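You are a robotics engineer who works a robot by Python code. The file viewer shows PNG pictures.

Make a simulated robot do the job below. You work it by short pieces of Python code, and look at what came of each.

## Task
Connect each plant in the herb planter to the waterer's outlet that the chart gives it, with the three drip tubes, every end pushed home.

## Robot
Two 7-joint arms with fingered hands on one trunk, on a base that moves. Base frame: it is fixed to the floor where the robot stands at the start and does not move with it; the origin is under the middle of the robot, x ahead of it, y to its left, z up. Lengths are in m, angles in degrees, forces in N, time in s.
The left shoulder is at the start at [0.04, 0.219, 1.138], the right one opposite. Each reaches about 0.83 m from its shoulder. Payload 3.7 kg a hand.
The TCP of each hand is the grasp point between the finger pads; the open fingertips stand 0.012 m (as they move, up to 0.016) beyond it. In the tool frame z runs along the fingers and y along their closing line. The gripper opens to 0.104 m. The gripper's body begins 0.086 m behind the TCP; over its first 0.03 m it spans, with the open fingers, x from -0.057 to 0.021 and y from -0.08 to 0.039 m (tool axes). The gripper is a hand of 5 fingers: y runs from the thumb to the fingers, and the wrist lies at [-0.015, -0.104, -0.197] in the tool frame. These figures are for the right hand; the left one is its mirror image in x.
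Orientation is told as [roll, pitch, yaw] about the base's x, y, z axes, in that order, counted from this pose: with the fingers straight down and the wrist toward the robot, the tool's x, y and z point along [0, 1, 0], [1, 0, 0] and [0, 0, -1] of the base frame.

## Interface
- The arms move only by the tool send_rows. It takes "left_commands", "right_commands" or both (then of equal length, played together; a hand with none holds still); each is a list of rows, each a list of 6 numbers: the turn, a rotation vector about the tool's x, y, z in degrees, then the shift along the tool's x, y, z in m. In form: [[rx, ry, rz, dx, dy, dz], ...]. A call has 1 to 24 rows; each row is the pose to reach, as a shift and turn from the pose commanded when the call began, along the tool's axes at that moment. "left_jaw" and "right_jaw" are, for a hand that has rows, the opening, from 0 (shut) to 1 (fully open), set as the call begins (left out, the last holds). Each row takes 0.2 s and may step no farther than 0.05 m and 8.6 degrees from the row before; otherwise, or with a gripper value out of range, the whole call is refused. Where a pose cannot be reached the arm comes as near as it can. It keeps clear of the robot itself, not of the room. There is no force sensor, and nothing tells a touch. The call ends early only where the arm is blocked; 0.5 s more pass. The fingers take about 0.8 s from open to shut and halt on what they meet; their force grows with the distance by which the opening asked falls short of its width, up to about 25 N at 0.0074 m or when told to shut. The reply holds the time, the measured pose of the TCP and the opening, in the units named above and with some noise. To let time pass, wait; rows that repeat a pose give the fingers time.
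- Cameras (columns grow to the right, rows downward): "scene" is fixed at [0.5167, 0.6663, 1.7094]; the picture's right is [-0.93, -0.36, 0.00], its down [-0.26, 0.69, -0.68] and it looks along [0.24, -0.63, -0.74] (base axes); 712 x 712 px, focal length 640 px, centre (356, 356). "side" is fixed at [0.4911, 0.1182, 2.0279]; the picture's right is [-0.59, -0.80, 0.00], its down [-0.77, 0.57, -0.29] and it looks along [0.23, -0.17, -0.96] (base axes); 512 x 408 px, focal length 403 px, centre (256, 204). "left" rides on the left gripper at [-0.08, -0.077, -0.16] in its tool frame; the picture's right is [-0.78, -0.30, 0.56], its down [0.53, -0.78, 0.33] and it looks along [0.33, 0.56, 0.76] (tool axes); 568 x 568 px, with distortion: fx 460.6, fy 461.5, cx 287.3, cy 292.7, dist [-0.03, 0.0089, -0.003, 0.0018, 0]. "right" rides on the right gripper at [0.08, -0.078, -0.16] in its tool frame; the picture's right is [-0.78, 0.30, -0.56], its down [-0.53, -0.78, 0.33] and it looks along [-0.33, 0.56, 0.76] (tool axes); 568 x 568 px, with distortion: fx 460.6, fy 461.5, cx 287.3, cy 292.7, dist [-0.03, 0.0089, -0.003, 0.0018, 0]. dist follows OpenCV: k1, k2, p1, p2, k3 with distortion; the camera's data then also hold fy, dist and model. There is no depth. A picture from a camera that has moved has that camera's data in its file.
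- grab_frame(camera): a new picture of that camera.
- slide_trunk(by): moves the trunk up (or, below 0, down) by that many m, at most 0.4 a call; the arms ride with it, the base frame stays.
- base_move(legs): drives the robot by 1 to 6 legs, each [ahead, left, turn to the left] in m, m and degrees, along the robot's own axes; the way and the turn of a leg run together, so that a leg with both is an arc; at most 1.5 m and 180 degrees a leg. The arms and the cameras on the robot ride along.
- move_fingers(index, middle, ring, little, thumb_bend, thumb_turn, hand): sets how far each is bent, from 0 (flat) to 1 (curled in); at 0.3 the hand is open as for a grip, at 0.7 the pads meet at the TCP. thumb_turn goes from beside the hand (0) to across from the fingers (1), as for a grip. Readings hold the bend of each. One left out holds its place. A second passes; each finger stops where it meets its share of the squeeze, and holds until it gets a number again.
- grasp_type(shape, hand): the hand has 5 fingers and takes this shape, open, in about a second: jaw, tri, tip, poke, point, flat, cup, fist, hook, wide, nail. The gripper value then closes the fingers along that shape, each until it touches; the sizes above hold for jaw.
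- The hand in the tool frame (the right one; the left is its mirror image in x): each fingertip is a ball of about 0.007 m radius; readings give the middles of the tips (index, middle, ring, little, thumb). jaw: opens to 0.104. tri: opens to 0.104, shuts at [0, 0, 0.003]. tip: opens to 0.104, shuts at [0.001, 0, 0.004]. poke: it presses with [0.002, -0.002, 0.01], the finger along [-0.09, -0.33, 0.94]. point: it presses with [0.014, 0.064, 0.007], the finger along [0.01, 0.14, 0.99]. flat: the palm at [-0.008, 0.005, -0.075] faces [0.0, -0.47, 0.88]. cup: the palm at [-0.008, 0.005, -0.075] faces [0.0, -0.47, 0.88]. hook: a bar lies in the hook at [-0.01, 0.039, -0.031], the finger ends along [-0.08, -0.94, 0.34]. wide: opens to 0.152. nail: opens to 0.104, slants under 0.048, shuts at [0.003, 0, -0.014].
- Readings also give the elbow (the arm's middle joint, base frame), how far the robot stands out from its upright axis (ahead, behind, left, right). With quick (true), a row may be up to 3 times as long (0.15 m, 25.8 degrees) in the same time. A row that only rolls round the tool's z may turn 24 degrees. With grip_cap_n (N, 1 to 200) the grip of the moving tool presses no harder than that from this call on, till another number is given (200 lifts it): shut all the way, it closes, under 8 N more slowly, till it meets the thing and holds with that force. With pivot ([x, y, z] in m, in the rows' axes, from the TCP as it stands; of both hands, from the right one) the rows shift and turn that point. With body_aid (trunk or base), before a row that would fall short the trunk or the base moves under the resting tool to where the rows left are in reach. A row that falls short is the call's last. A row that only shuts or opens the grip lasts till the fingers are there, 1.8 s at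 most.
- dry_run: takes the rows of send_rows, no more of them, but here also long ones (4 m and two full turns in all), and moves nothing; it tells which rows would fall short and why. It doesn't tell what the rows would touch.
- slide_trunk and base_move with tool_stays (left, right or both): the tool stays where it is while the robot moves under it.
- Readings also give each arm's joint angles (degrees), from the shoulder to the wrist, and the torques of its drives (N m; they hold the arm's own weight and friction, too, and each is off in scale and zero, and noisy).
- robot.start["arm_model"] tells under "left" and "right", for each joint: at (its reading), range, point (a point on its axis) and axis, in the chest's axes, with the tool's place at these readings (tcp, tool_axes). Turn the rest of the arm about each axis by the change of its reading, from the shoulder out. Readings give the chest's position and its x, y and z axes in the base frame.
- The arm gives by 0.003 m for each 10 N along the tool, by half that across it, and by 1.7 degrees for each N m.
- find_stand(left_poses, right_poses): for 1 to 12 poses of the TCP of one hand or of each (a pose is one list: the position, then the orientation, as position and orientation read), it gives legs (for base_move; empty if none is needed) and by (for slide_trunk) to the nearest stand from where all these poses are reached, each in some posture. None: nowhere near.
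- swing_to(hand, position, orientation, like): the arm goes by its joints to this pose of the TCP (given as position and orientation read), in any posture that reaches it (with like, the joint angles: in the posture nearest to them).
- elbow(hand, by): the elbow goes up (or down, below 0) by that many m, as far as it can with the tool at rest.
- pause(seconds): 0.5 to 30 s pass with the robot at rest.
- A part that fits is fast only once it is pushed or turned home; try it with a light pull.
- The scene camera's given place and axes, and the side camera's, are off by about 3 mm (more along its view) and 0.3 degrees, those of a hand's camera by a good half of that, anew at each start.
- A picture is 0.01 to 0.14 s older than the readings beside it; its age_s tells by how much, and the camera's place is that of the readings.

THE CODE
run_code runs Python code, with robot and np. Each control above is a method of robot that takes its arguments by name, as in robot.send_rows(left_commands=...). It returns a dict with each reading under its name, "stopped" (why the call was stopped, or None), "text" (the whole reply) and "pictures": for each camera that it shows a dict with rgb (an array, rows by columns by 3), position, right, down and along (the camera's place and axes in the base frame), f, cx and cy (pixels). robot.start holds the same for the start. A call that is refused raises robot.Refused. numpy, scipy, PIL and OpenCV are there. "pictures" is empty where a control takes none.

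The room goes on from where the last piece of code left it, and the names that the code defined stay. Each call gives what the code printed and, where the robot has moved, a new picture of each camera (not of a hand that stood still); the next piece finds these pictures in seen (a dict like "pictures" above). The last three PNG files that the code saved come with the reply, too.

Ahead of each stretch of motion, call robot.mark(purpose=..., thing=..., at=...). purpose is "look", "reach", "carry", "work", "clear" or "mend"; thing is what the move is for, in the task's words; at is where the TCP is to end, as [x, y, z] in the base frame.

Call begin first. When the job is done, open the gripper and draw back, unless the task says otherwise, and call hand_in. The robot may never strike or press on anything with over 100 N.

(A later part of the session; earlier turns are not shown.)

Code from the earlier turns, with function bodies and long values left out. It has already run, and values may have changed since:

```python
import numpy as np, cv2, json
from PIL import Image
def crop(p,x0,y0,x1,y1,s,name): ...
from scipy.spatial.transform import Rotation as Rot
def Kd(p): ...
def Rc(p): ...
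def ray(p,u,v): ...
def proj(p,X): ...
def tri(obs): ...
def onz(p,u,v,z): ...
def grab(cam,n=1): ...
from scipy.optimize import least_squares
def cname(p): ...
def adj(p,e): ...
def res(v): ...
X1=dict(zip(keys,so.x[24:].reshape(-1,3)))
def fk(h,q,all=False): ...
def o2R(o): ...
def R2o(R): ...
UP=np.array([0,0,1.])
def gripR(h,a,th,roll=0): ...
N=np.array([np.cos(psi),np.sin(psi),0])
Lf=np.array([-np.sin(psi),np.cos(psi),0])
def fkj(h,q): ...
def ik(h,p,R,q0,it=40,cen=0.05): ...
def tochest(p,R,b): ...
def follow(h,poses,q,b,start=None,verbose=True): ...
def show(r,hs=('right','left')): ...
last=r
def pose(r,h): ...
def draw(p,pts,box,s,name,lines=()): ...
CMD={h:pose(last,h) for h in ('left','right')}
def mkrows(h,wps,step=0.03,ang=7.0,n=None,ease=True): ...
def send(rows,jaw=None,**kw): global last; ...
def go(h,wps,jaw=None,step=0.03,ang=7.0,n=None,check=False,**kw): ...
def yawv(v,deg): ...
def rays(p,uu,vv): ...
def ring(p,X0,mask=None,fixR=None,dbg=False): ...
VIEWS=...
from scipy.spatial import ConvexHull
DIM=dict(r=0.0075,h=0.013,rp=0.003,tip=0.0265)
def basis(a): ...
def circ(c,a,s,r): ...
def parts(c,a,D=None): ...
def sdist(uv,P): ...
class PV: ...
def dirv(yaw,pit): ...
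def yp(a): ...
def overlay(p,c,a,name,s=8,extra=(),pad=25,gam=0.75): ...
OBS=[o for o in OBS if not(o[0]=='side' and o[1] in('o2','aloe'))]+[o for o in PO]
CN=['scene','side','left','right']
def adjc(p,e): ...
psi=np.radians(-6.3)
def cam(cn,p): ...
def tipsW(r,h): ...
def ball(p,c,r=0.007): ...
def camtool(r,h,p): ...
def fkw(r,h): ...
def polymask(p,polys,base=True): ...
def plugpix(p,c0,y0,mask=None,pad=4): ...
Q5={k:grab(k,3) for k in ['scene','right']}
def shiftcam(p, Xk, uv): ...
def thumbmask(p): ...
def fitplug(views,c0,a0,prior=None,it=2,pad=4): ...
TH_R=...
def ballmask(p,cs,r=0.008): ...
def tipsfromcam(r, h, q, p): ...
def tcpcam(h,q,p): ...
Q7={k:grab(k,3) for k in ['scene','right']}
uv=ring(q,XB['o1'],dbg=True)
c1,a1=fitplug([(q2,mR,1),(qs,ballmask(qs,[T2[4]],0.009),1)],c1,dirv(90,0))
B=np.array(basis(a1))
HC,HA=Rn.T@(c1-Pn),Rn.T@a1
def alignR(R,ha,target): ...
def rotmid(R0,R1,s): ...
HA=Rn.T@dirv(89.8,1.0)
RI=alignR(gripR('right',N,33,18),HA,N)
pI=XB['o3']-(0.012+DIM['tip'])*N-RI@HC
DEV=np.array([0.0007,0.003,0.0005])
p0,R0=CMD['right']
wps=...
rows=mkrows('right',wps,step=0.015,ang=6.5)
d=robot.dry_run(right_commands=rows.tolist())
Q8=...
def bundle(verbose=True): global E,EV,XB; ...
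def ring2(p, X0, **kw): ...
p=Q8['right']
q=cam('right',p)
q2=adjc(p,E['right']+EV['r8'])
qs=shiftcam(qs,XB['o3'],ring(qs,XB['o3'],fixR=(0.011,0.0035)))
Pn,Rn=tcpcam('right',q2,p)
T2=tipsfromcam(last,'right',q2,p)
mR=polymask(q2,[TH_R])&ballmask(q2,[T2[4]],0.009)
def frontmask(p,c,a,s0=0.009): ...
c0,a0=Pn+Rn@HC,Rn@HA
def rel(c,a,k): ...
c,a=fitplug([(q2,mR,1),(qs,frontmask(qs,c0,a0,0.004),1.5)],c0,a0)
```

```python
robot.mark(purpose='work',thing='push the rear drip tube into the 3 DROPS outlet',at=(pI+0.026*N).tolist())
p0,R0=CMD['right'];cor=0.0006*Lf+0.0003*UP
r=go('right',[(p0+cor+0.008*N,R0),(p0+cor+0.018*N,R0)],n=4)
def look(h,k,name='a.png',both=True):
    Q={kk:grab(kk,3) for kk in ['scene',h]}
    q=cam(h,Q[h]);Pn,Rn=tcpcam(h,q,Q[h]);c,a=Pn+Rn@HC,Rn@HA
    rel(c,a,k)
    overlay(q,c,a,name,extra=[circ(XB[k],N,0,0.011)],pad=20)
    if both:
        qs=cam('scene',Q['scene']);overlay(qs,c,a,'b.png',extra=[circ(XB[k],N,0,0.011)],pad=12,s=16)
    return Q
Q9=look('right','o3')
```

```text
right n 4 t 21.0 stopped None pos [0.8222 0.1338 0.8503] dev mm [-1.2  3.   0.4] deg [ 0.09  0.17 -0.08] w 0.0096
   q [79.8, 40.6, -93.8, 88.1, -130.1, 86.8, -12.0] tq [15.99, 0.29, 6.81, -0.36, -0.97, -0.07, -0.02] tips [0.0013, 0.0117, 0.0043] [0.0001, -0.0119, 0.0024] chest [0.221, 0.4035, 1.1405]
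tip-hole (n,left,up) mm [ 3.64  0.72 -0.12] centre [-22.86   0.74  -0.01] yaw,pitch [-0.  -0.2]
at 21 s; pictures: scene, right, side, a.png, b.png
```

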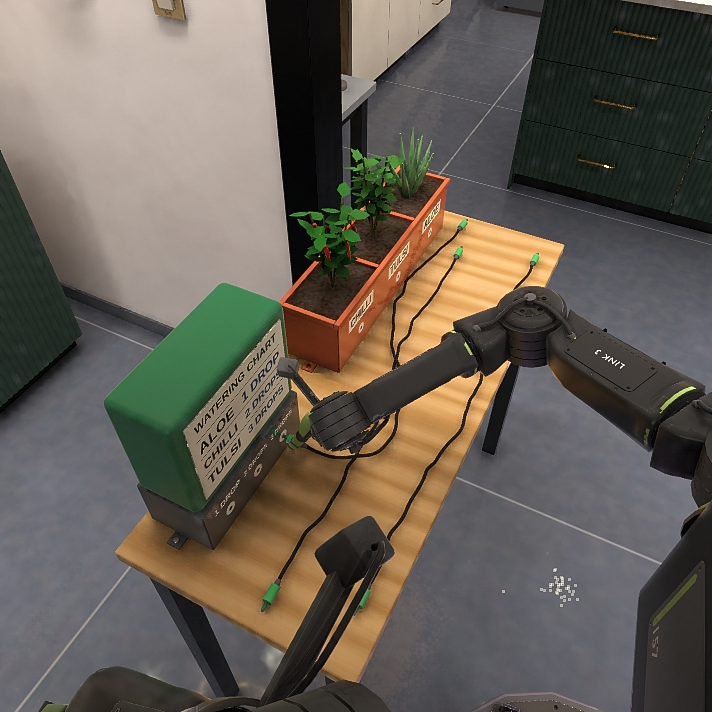

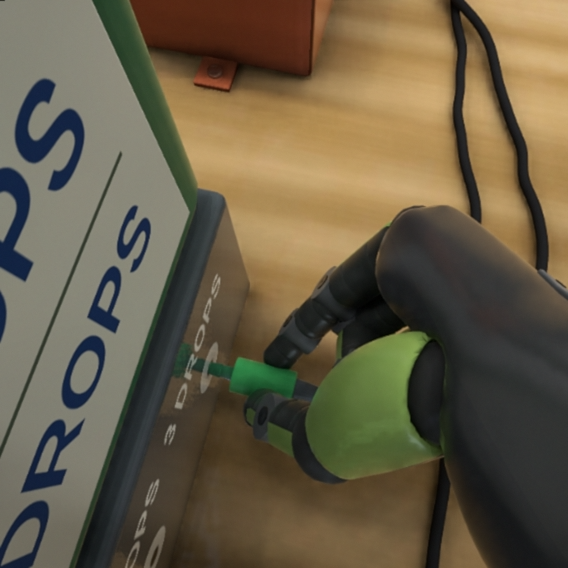

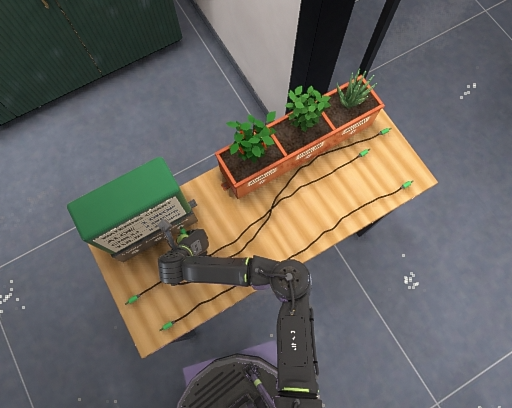

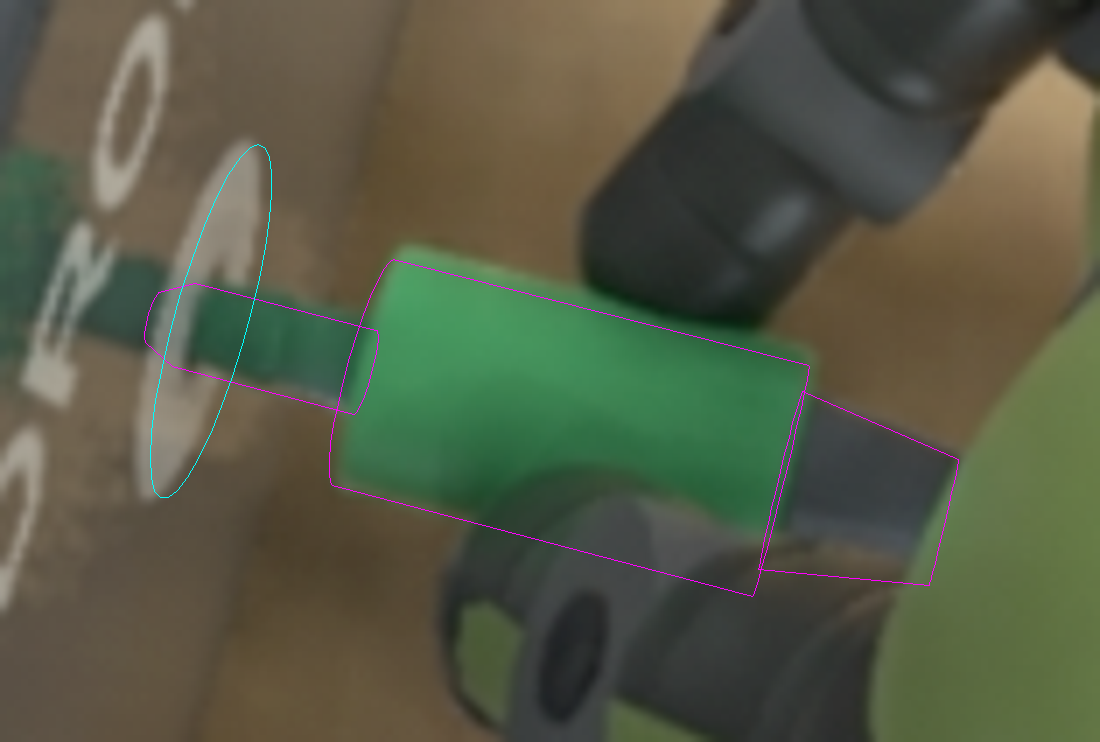

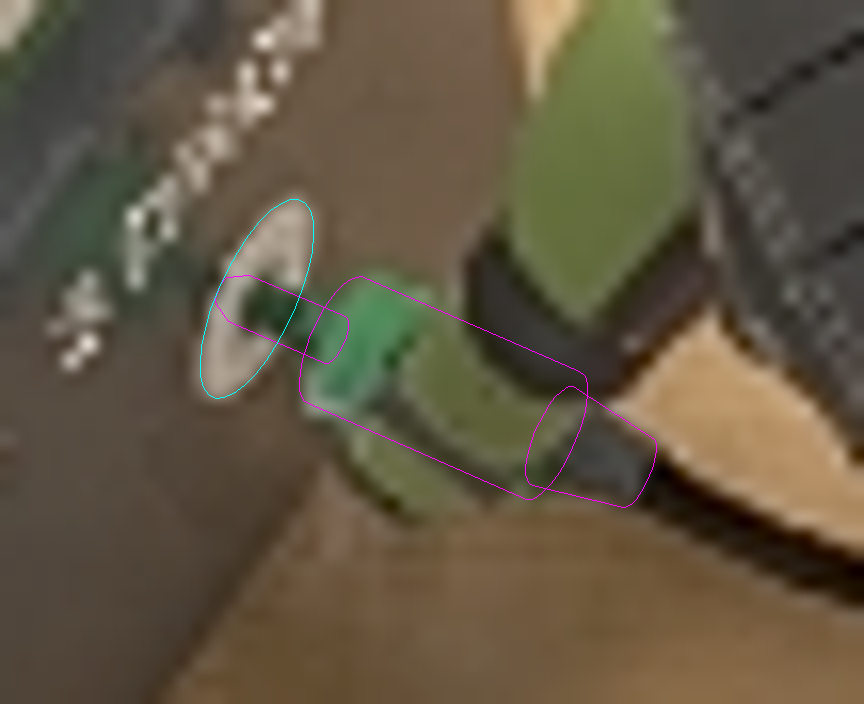

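```python
p0,R0=CMD['right']
r=go('right',[(p0+0.006*N-0.0002*Lf,R0)],n=2)
Q10=look('right','o3')
```

```text
right n 2 t 21.9 stopped None pos [0.8262 0.1329 0.8508] dev mm [-3.1  2.9  0.9] deg [ 0.09  0.17 -0.08] w 0.0096
   q [79.8, 40.0, -93.7, 86.5, -129.9, 86.2, -13.0] tq [16.12, 0.34, 6.86, -1.0, -1.55, -0.38, 0.14] tips [0.0013, 0.0117, 0.0043] [0.0001, -0.0114, 0.0024] chest [0.2196, 0.4034, 1.1396]
tip-hole (n,left,up) mm [ 8.44  0.35 -0.41] centre [-18.06   0.32  -0.31] yaw,pitch [ 0.1 -0.2]
at 22 s; pictures: scene, right, side, a.png, b.png
```

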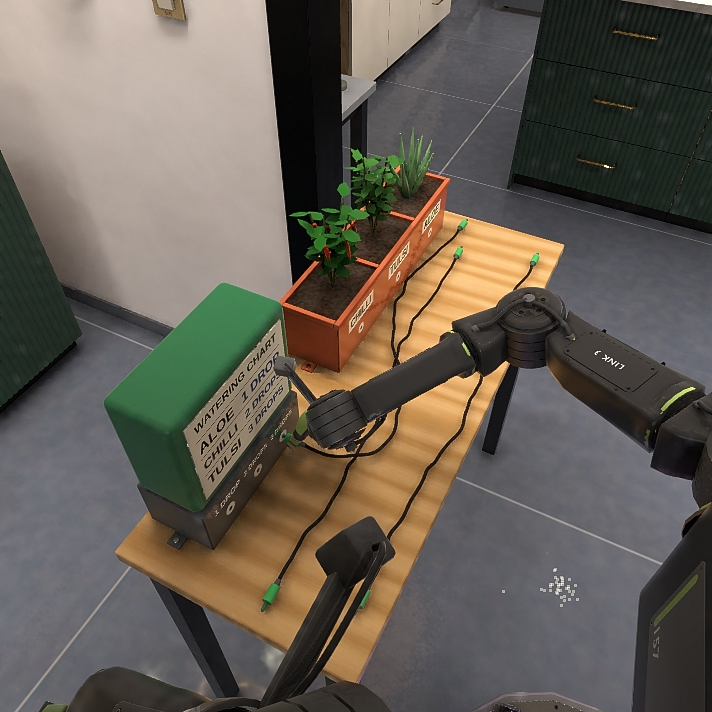

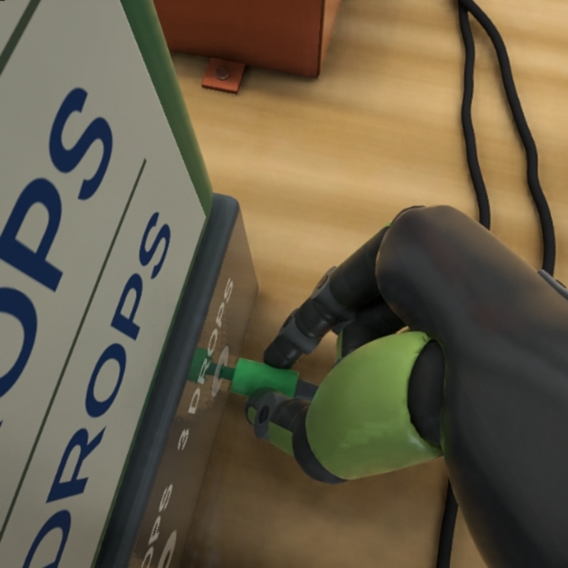

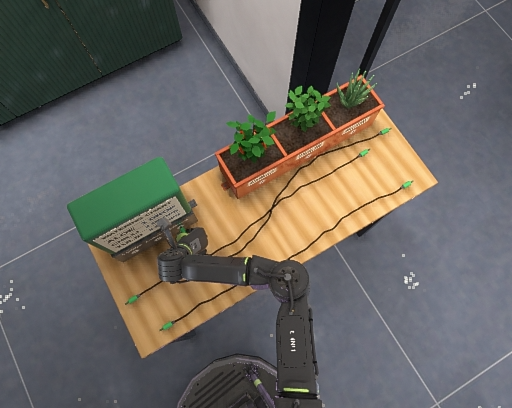

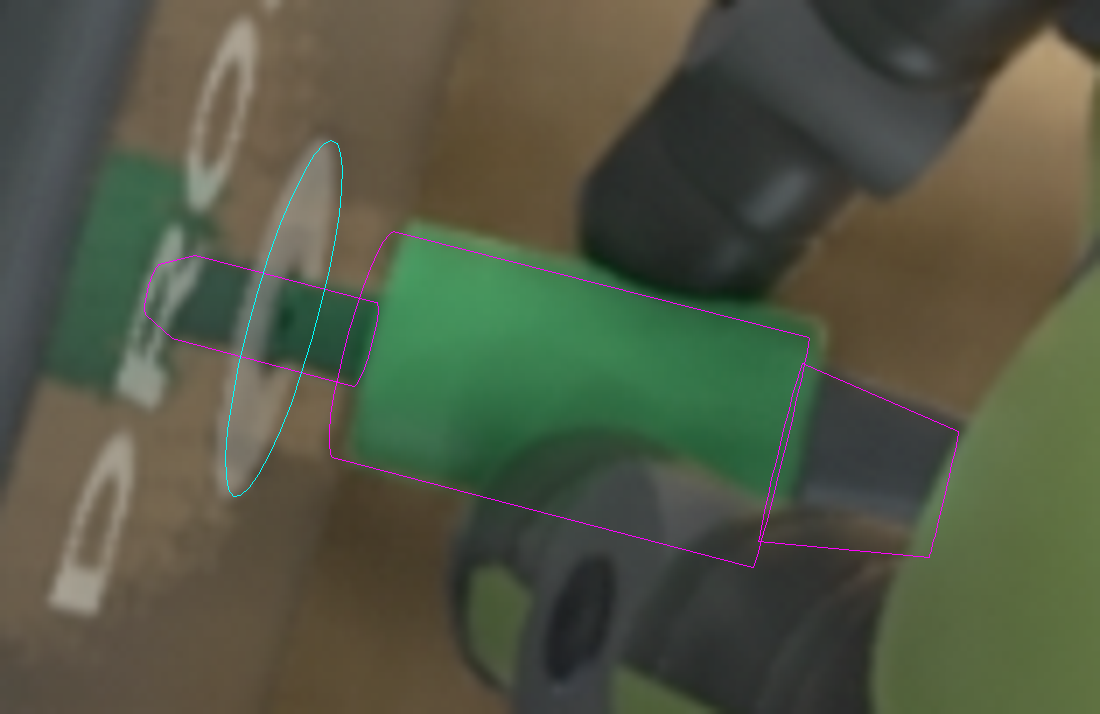

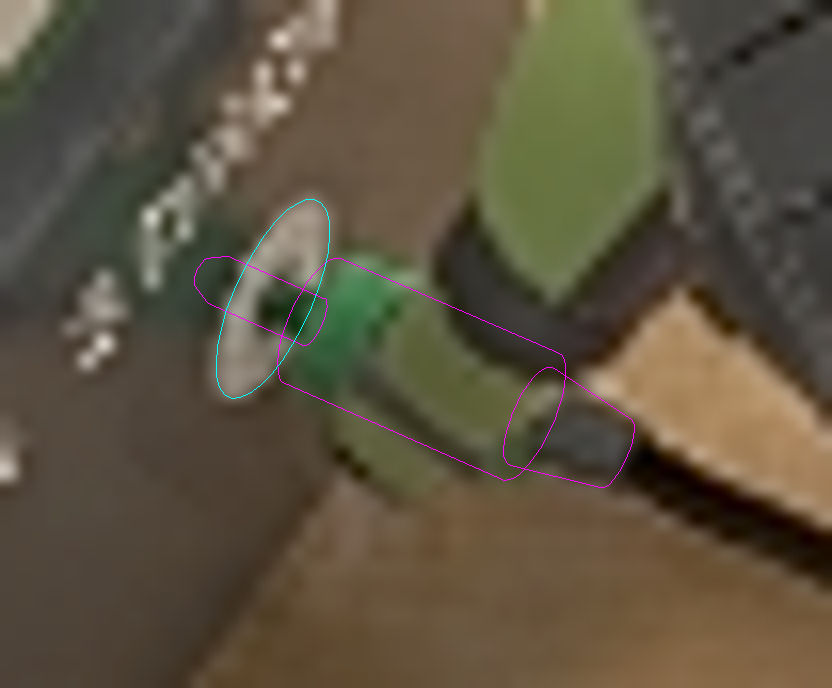

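```python
p0,R0=CMD['right']
r=go('right',[(p0+0.008*N,R0)],n=3)
Q11=look('right','o3')
crop(Q11['right'],200,330,320,430,9,'c.png')
```

```text
right n 3 t 22.7 stopped None pos [0.8307 0.1314 0.8503] dev mm [-6.6  2.3  0.4] deg [ 0.04  0.47 -0.19] w 0.0095
   q [79.9, 39.2, -93.6, 84.6, -129.5, 85.9, -14.0] tq [17.06, -0.02, 7.71, -2.77, -2.92, -1.74, 0.23] tips [0.0009, 0.011, 0.0035] [-0.0021, -0.01, 0.0021] chest [0.218, 0.404, 1.1404]
tip-hole (n,left,up) mm [10.81 -0.49 -0.07] centre [-15.69  -0.45   0.13] yaw,pitch [-0.1 -0.4]
at 23 s; pictures: scene, right, side, a.png, b.png, c.png
```

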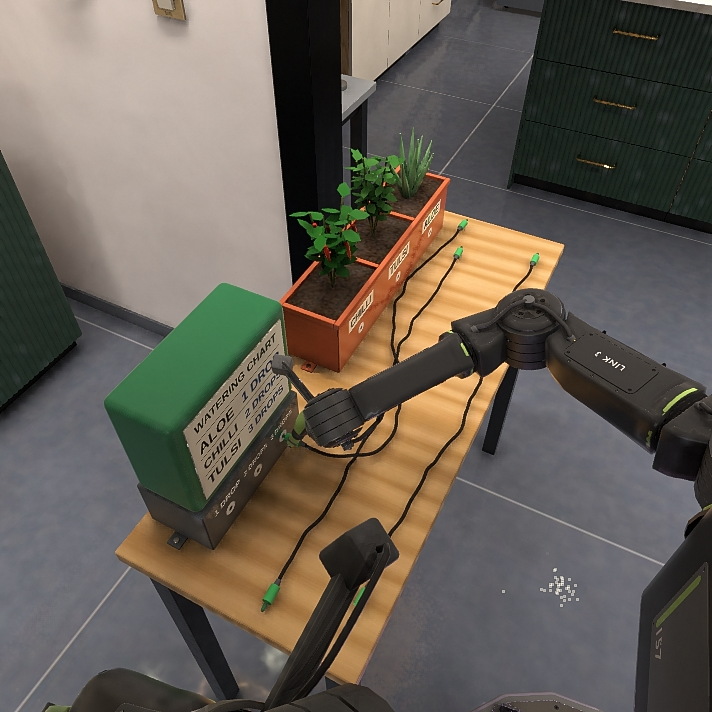

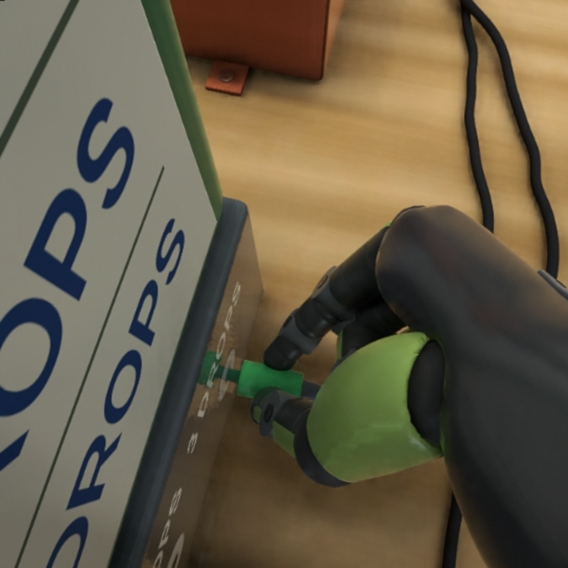

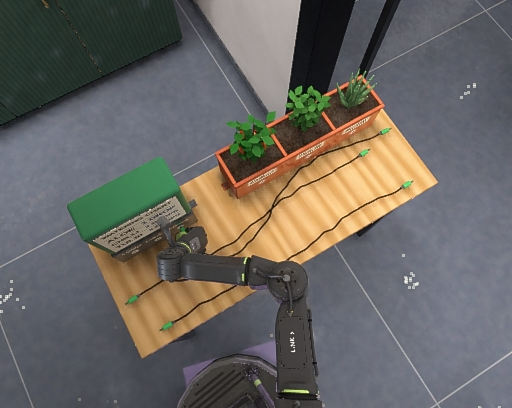

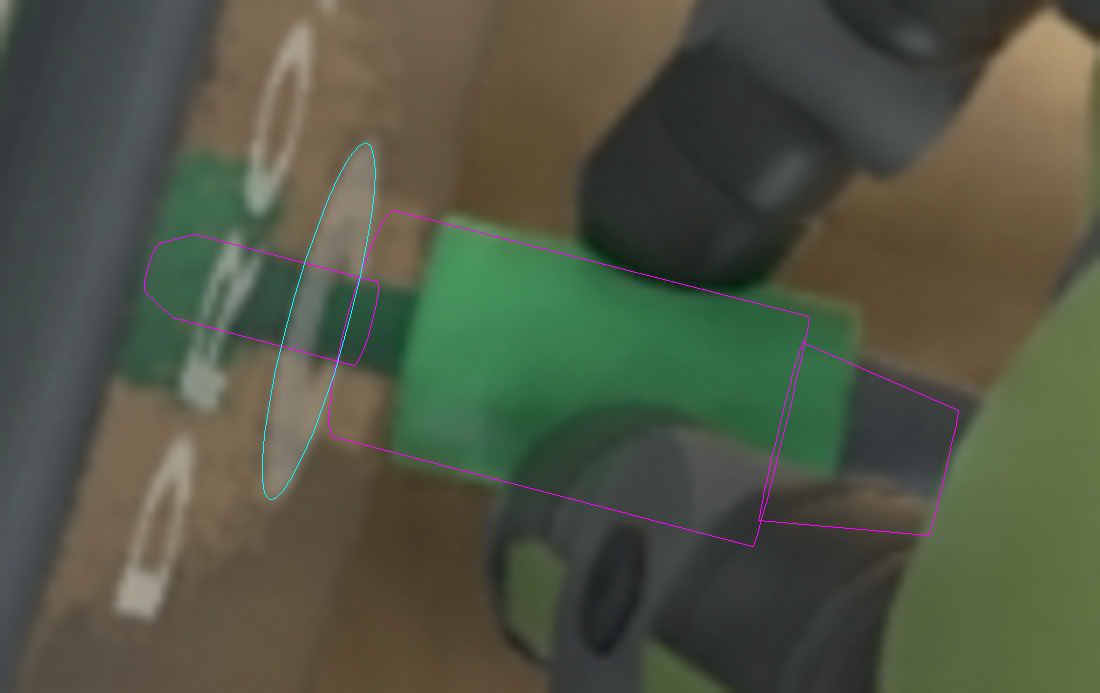

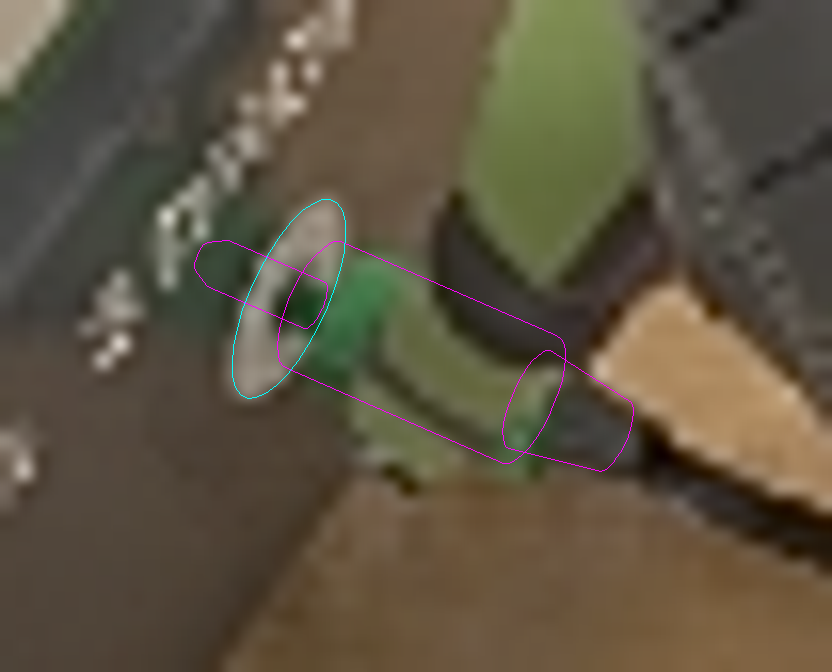

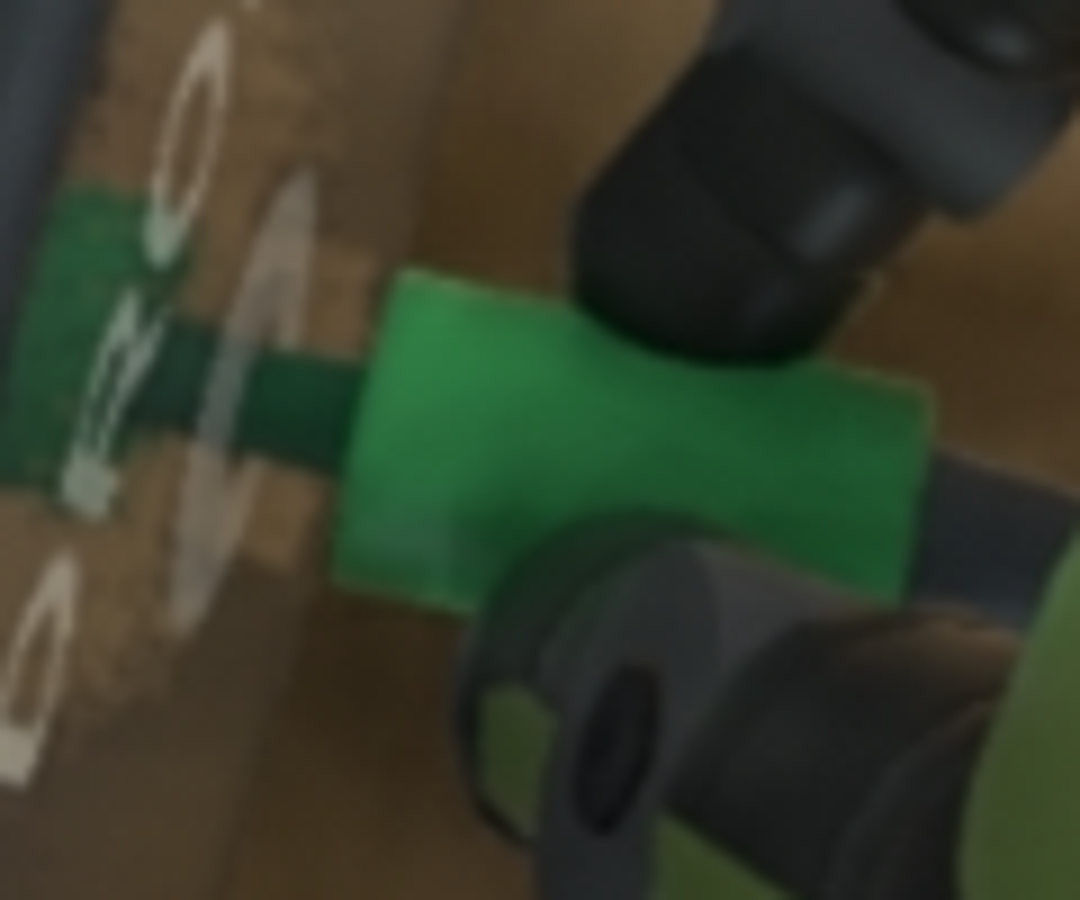

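```python
def jac(h,q):
    p,R,J,P=fkj(h,q);J=J.copy();J[3:]/=0.3;return J
qq=last['right_joint angles'];J=jac('right',qq)
t8=np.array([14.12,1.66,5.97,-0.27,-0.88,0.19,-0.05]);t9=np.array([15.99,0.29,6.81,-0.36,-0.97,-0.07,-0.02]);t10=np.array([16.12,0.34,6.86,-1.0,-1.55,-0.38,0.14]);t11=np.array(last['right_joint torques'])
print('torque per N along n,l,up\n',np.array([N,Lf,UP])@J[:3])
W=1/np.array([1,1,0.6,0.5,0.15,0.15,0.05])
for t in (t9,t10,t11):
    A=(np.array([N,Lf,UP])@J[:3]).T
    print(np.linalg.lstsq(A*W[:,None],(t-t8)*W,rcond=None)[0].round(1),np.linalg.lstsq(A*W[:,None],(t-t9)*W,rcond=None)[0].round(1))
ims=[]
for Q in (Q8,Q9,Q10,Q11):
    im=Image.fromarray((255*(Q['scene']['rgb']/255.)**0.7).astype(np.uint8)).crop((272,420,336,462)).resize((64*9,42*9),Image.LANCZOS);ims.append(np.array(im))
Image.fromarray(np.vstack([np.hstack(ims[:2]),np.hstack(ims[2:])])).save('a.png')
ims=[]
for Q in (Q8,Q9,Q10,Q11):
    im=Image.fromarray((255*(Q['right']['rgb']/255.)**0.7).astype(np.uint8)).crop((190,335,330,425)).resize((140*4,90*4),Image.LANCZOS);ims.append(np.array(im))
Image.fromarray(np.vstack([np.hstack(ims[:2]),np.hstack(ims[2:])])).save('b.png')
```

```text
torque per N along n,l,up
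 [[ 0.2869  0.0072  0.1573 -0.1713 -0.1563 -0.1117  0.0242]
 [ 0.0316 -0.6135  0.1618  0.3421  0.0913 -0.1936 -0.0213]
 [ 0.5691  0.0106  0.313   0.011  -0.12   -0.0046  0.0208]]
[0.3 1.2 1.9] [0. 0. 0.]
[4.4 0.5 1. ] [ 4.1 -0.7 -0.9]
[15.7  1.2 -2.8] [15.4  0.  -4.7]
at 23 s; pictures: a.png, b.png
```

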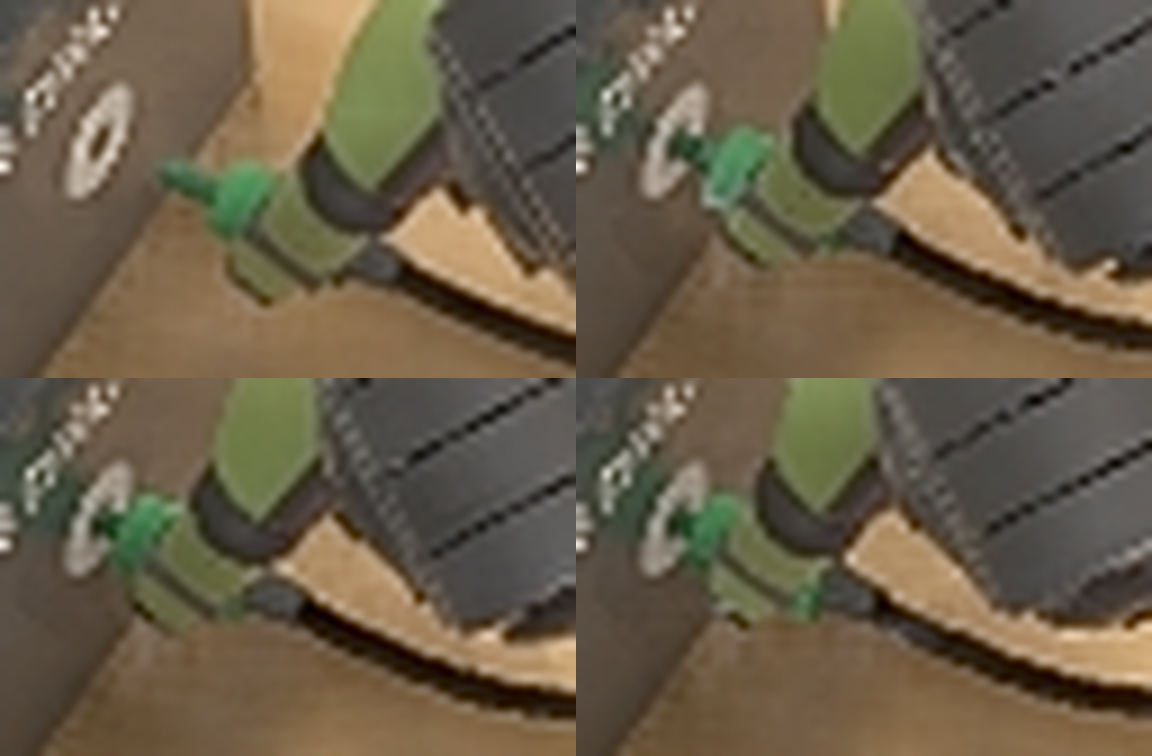

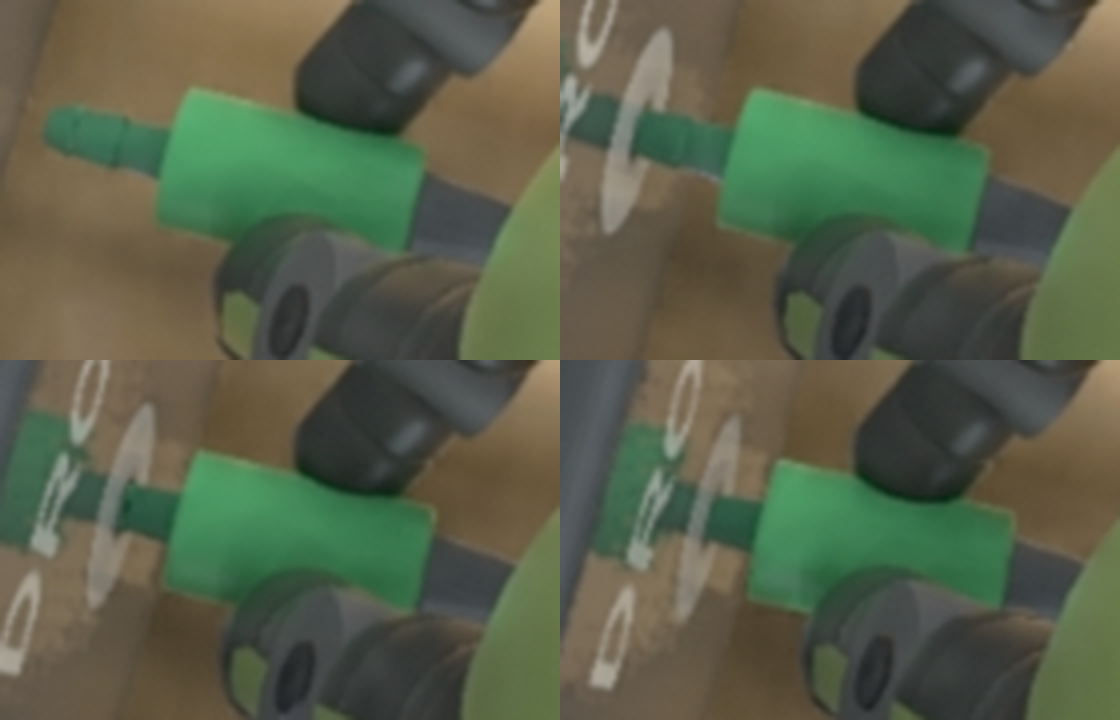

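```python
def backmask(p,c,a,s0):
    uv=proj(p,np.r_[circ(c,a,s0,0.02),circ(c,a,0.05,0.02)]);return polymask(p,[uv[ConvexHull(uv).vertices]])
ims=[]
for nm,Q,uv0,sh in (('Q8',Q8,(173.1,359.9),0),('Q9',Q9,(209,367),0.0006),('Q10',Q10,(221,369),0.0012),('Q11',Q11,(227,373),0.0035)):
    p=Q['right'];q=cam('right',p);q2=shiftcam(q,XB['o3'],uv0)
    Pn,Rn=tcpcam('right',q2,p);c0,a0=Pn+Rn@HC,Rn@HA;c0=c0-sh*a0
    m=polymask(q2,[[(x+sh*2000,y-1) for x,y in TH_R]])
    if nm!='Q8':
        m&=polymask(q2,[proj(q2,[c0+0.0165*a0+0.03*Lf,c0+0.0165*a0-0.03*Lf,c0+0.05*a0-0.03*Lf,c0+0.05*a0+0.03*Lf])])
    if nm=='Q11': m&=polymask(q2,[[(262,350),(264,365),(272,371),(284,372),(294,366),(300,350)]])
    print(nm);c,a=fitplug([(q2,m,1)],c0,a0,it=3,pad=3);rel(c,a,'o3')
    im=overlay(q2,c,a,None,s=5,pad=10,extra=[circ(XB['o3'],N,0,0.011)]).crop((0,0,720,400));ims.append(np.array(im))
Image.fromarray(np.vstack([np.hstack(ims[:2]),np.hstack(ims[2:])])).save('b.png')
```

```text
Q8
plug [0.8116 0.1358 0.845 ] yaw -5.9 pitch 5.0 sd [0.16 0.11 0.8  0.2  1.05] tip [0.8379 0.1331 0.8473]
tip-hole (n,left,up) mm [-13.14  -0.57   0.43] centre [-39.54  -0.77  -1.87] yaw,pitch [0.4 5. ]
Q9
plug [0.8271 0.1351 0.8449] yaw -6.4 pitch 3.5 sd [0.22 0.14 0.98 0.35 2.07] tip [0.8534 0.1322 0.8465]
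tip-hole (n,left,up) mm [ 2.36  0.22 -0.34] centre [-24.09   0.28  -1.98] yaw,pitch [-0.1  3.5]
Q10
plug [0.8317 0.1352 0.8447] yaw -6.2 pitch 3.2 sd [0.22 0.15 1.07 0.37 2.  ] tip [0.858  0.1324 0.8461]
tip-hole (n,left,up) mm [ 6.88  0.93 -0.7 ] centre [-19.58   0.89  -2.17] yaw,pitch [0.1 3.2]
Q11
plug [0.8319 0.1344 0.8457] yaw -5.1 pitch 3.3 sd [0.22 0.16 1.2  0.38 1.92] tip [0.8582 0.132  0.8473]
tip-hole (n,left,up) mm [7.19 0.63 0.42] centre [-19.26   0.07  -1.09] yaw,pitch [1.2 3.3]
at 23 s; pictures: b.png
```

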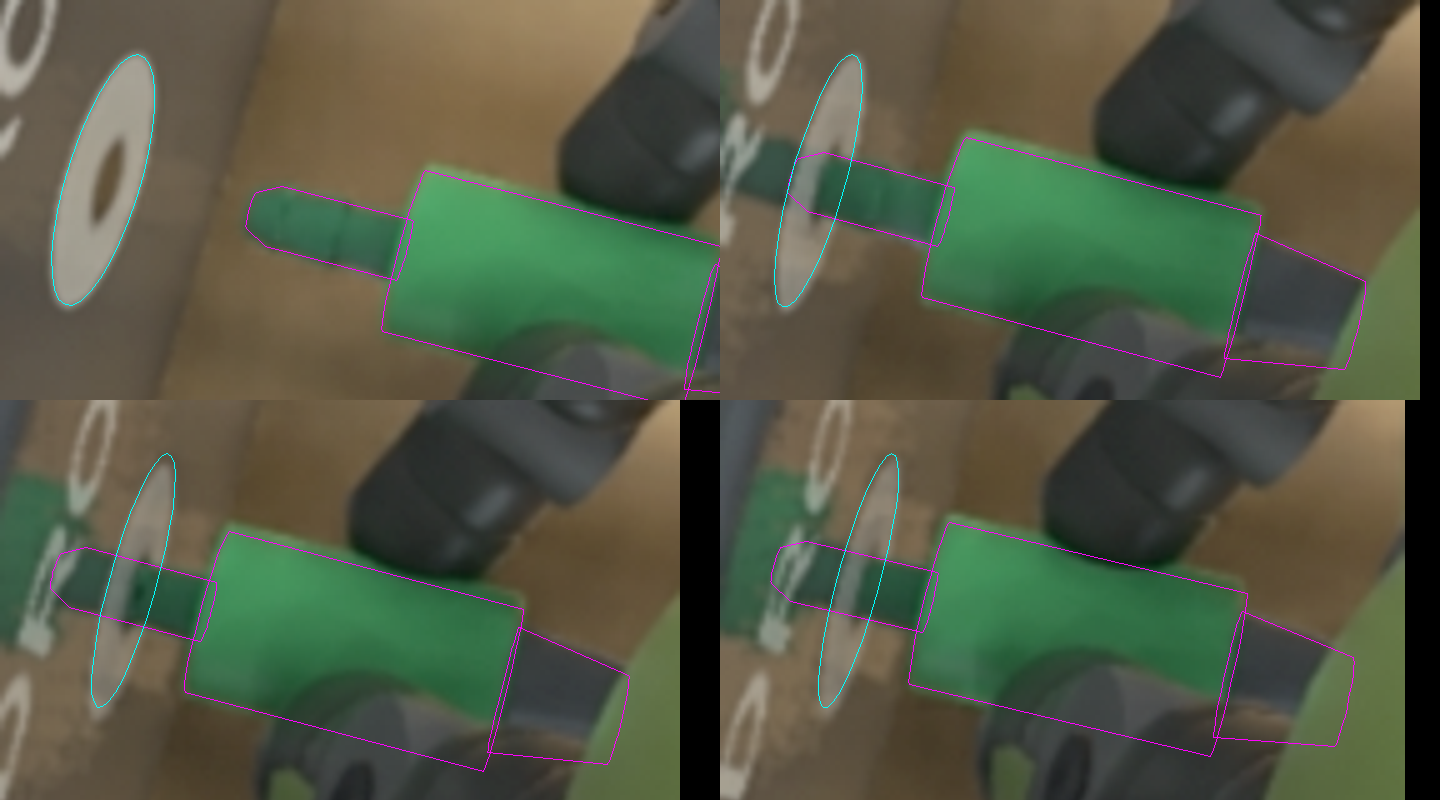

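```python
def force(h,t0,r=None):
    r=r or last;J=jac(h,r[h+'_joint angles']);A=(np.array([N,Lf,UP])@J[:3]).T
    W=1/np.array([1,1,0.6,0.5,0.15,0.15,0.05])
    f=np.linalg.lstsq(A*W[:,None],(np.array(r[h+'_joint torques'])-t0)*W,rcond=None)[0];print('force n,l,up',f.round(1));return f
def peek(h,name='a.png'):
    Q={kk:grab(kk,3) for kk in ['scene',h]}
    box=(185,325,335,430) if h=='right' else (240,325,390,430)
    Image.fromarray((255*(Q[h]['rgb']/255.)**0.7).astype(np.uint8)).crop(box).resize((150*7,105*7),Image.LANCZOS).save(name)
    return Q
p0,R0=CMD['right']
r=go('right',[(p0+0.0015*UP+0.0003*Lf,R0),(p0+0.0018*UP+0.0004*Lf+0.002*N,R0)],n=3)
force('right',t9);Q12=peek('right')
```

```text
right n 3 t 23.5 stopped None pos [0.8306 0.1318 0.8524] dev mm [-8.7  2.5  0.7] deg [-0.04  0.58 -0.16] w 0.0095
   q [80.0, 38.9, -93.5, 84.1, -129.3, 85.9, -14.4] tq [18.73, -0.54, 8.25, -2.15, -2.79, -1.85, 0.22] tips [0.0009, 0.011, 0.0035] [-0.0021, -0.01, 0.0021] chest [0.2183, 0.4037, 1.1403]
force n,l,up [13.8  1.3 -2.3]
at 24 s; pictures: scene, side, a.png
```

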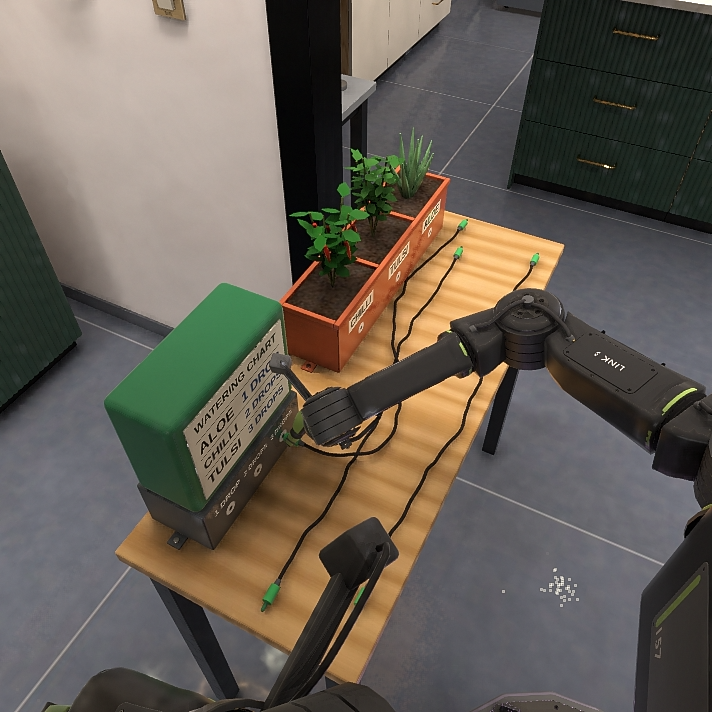

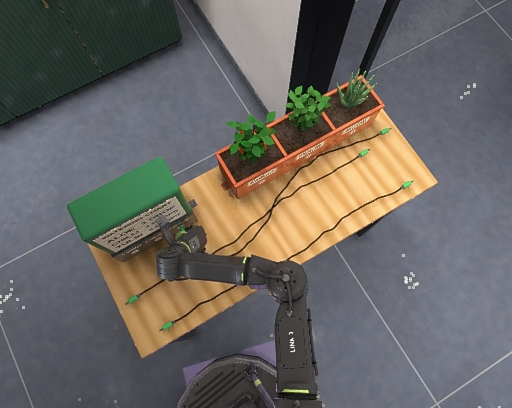

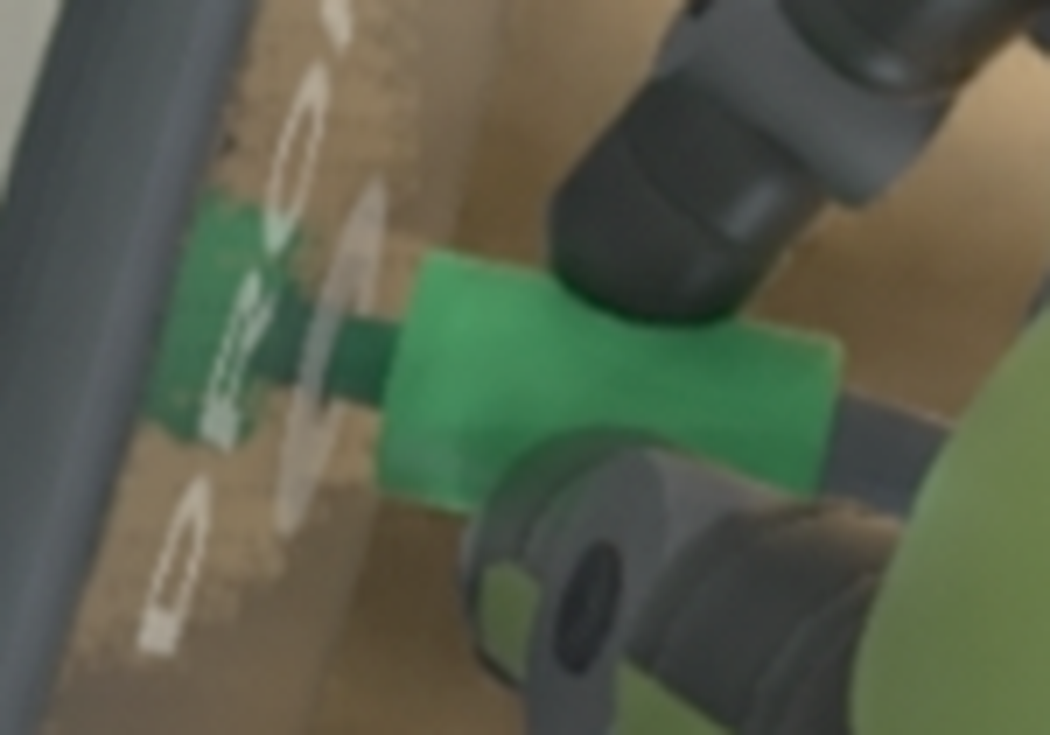

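```python
p0,R0=CMD['right']
r=go('right',[(p0+0.0045*N+0.0002*UP,R0)],n=3)
force('right',t9);Q13=peek('right')
```

```text
right n 3 t 24.4 stopped None pos [0.8363 0.132  0.8546] dev mm [-7.5  3.2  2.7] deg [-0.04  0.58 -0.16] w 0.0099
   q [80.1, 38.3, -93.4, 82.6, -129.1, 85.6, -15.2] tq [18.61, -0.23, 8.06, -2.59, -2.9, -1.83, 0.27] tips [0.0009, 0.011, 0.0035] [-0.0008, -0.0089, 0.0007] chest [0.2179, 0.4039, 1.1403]
force n,l,up [14.8  0.5 -2.8]
at 24 s; pictures: scene, right, side, a.png
```

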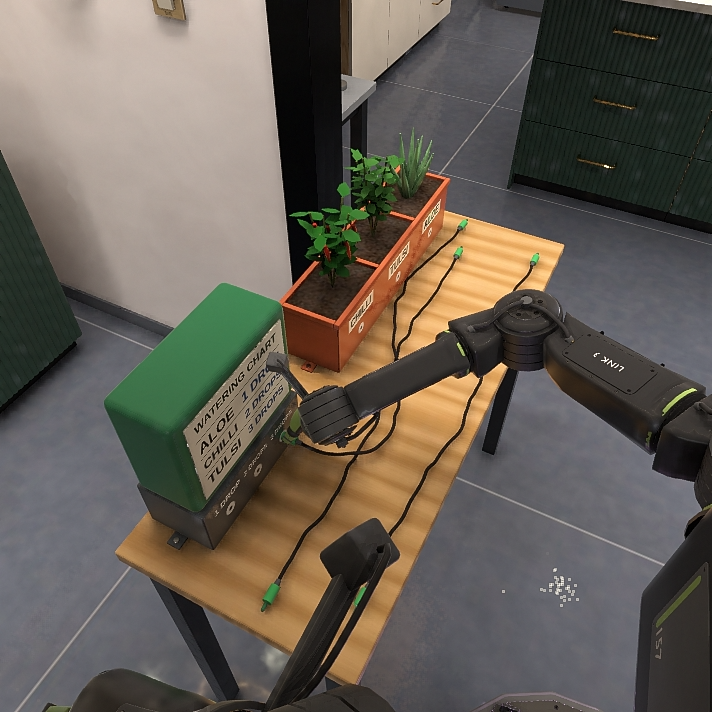

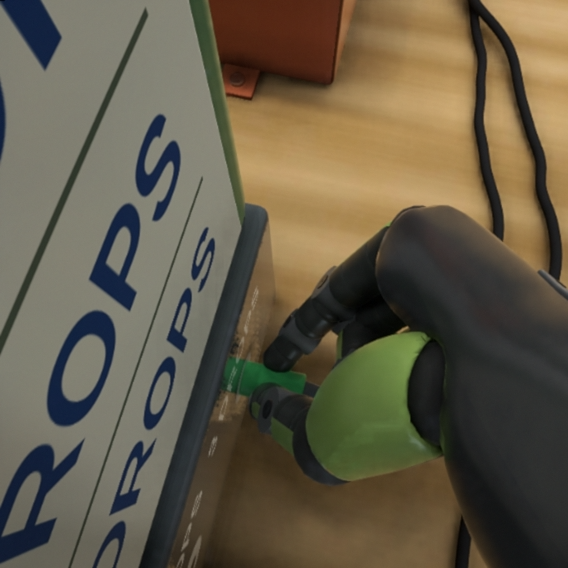

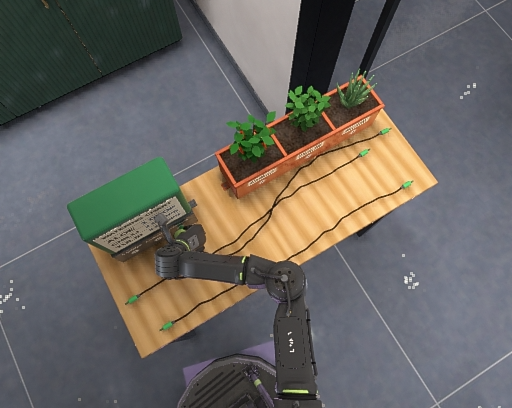

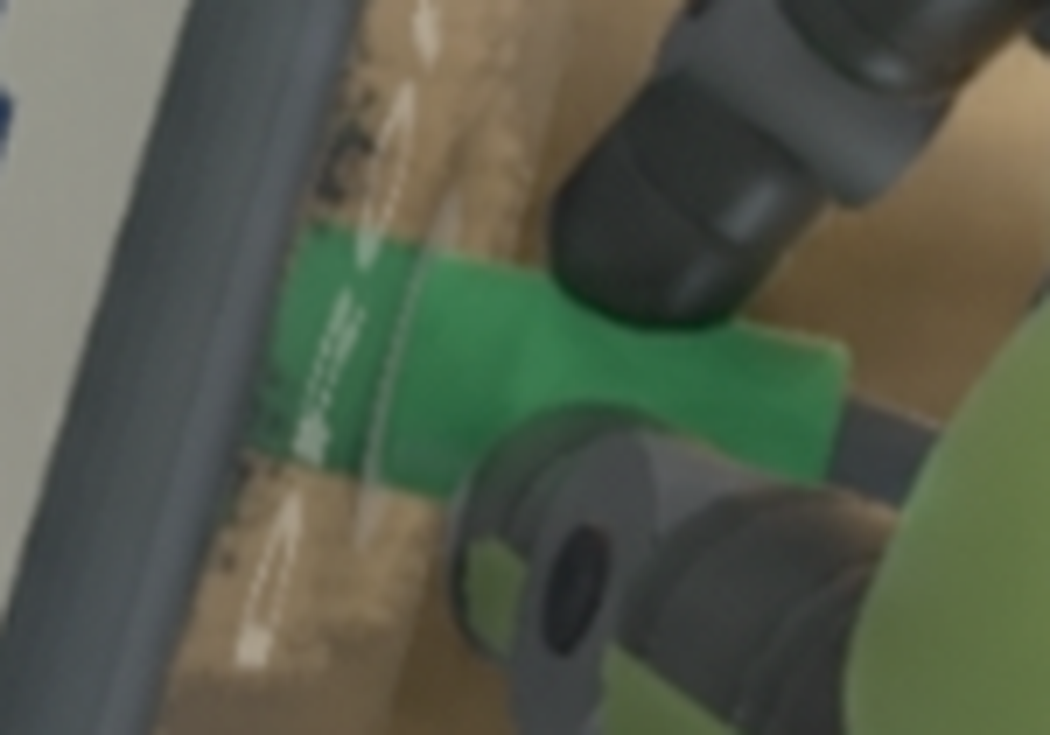

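```python
p0,R0=CMD['right']
r=go('right',[(p0+0.0012*N-0.001*UP,R0)],n=1)
force('right',t9);Q14=peek('right','a.png')
p0,R0=CMD['right']
r=go('right',[(p0-0.0105*N-0.0005*UP,R0)],n=3)
force('right',t9);Q15=peek('right','b.png')
```

```text
right n 1 t 25.1 stopped None pos [0.8407 0.1309 0.8564] dev mm [-4.3  2.2  5.5] deg [-0.11  0.2  -0.28] w 0.0075
   q [80.3, 38.3, -93.2, 82.2, -129.3, 85.3, -15.5] tq [13.38, -1.42, 5.37, -1.18, -1.08, -1.44, -0.01] tips [0.0004, 0.0081, 0.0029] [0.0017, -0.0053, -0.0002] chest [0.218, 0.4039, 1.1404]
force n,l,up [ 9.3  2.  -9.3]
right n 3 t 26.1 stopped None pos [0.8391 0.1297 0.8559] dev mm [ 4.6 -0.1  5.5] deg [ 0.06 -0.6  -0.13] w 0.0073
   q [80.2, 39.4, -93.3, 84.5, -130.2, 85.5, -13.9] tq [8.99, -0.99, 3.06, 1.43, 1.2, 0.38, -0.31] tips [0.0023, 0.0057, 0.0031] [0.002, -0.0056, 0.0012] chest [0.2201, 0.4038, 1.1404]
force n,l,up [-6.   1.5 -8.7]
at 26 s; pictures: scene, side, a.png, b.png
```

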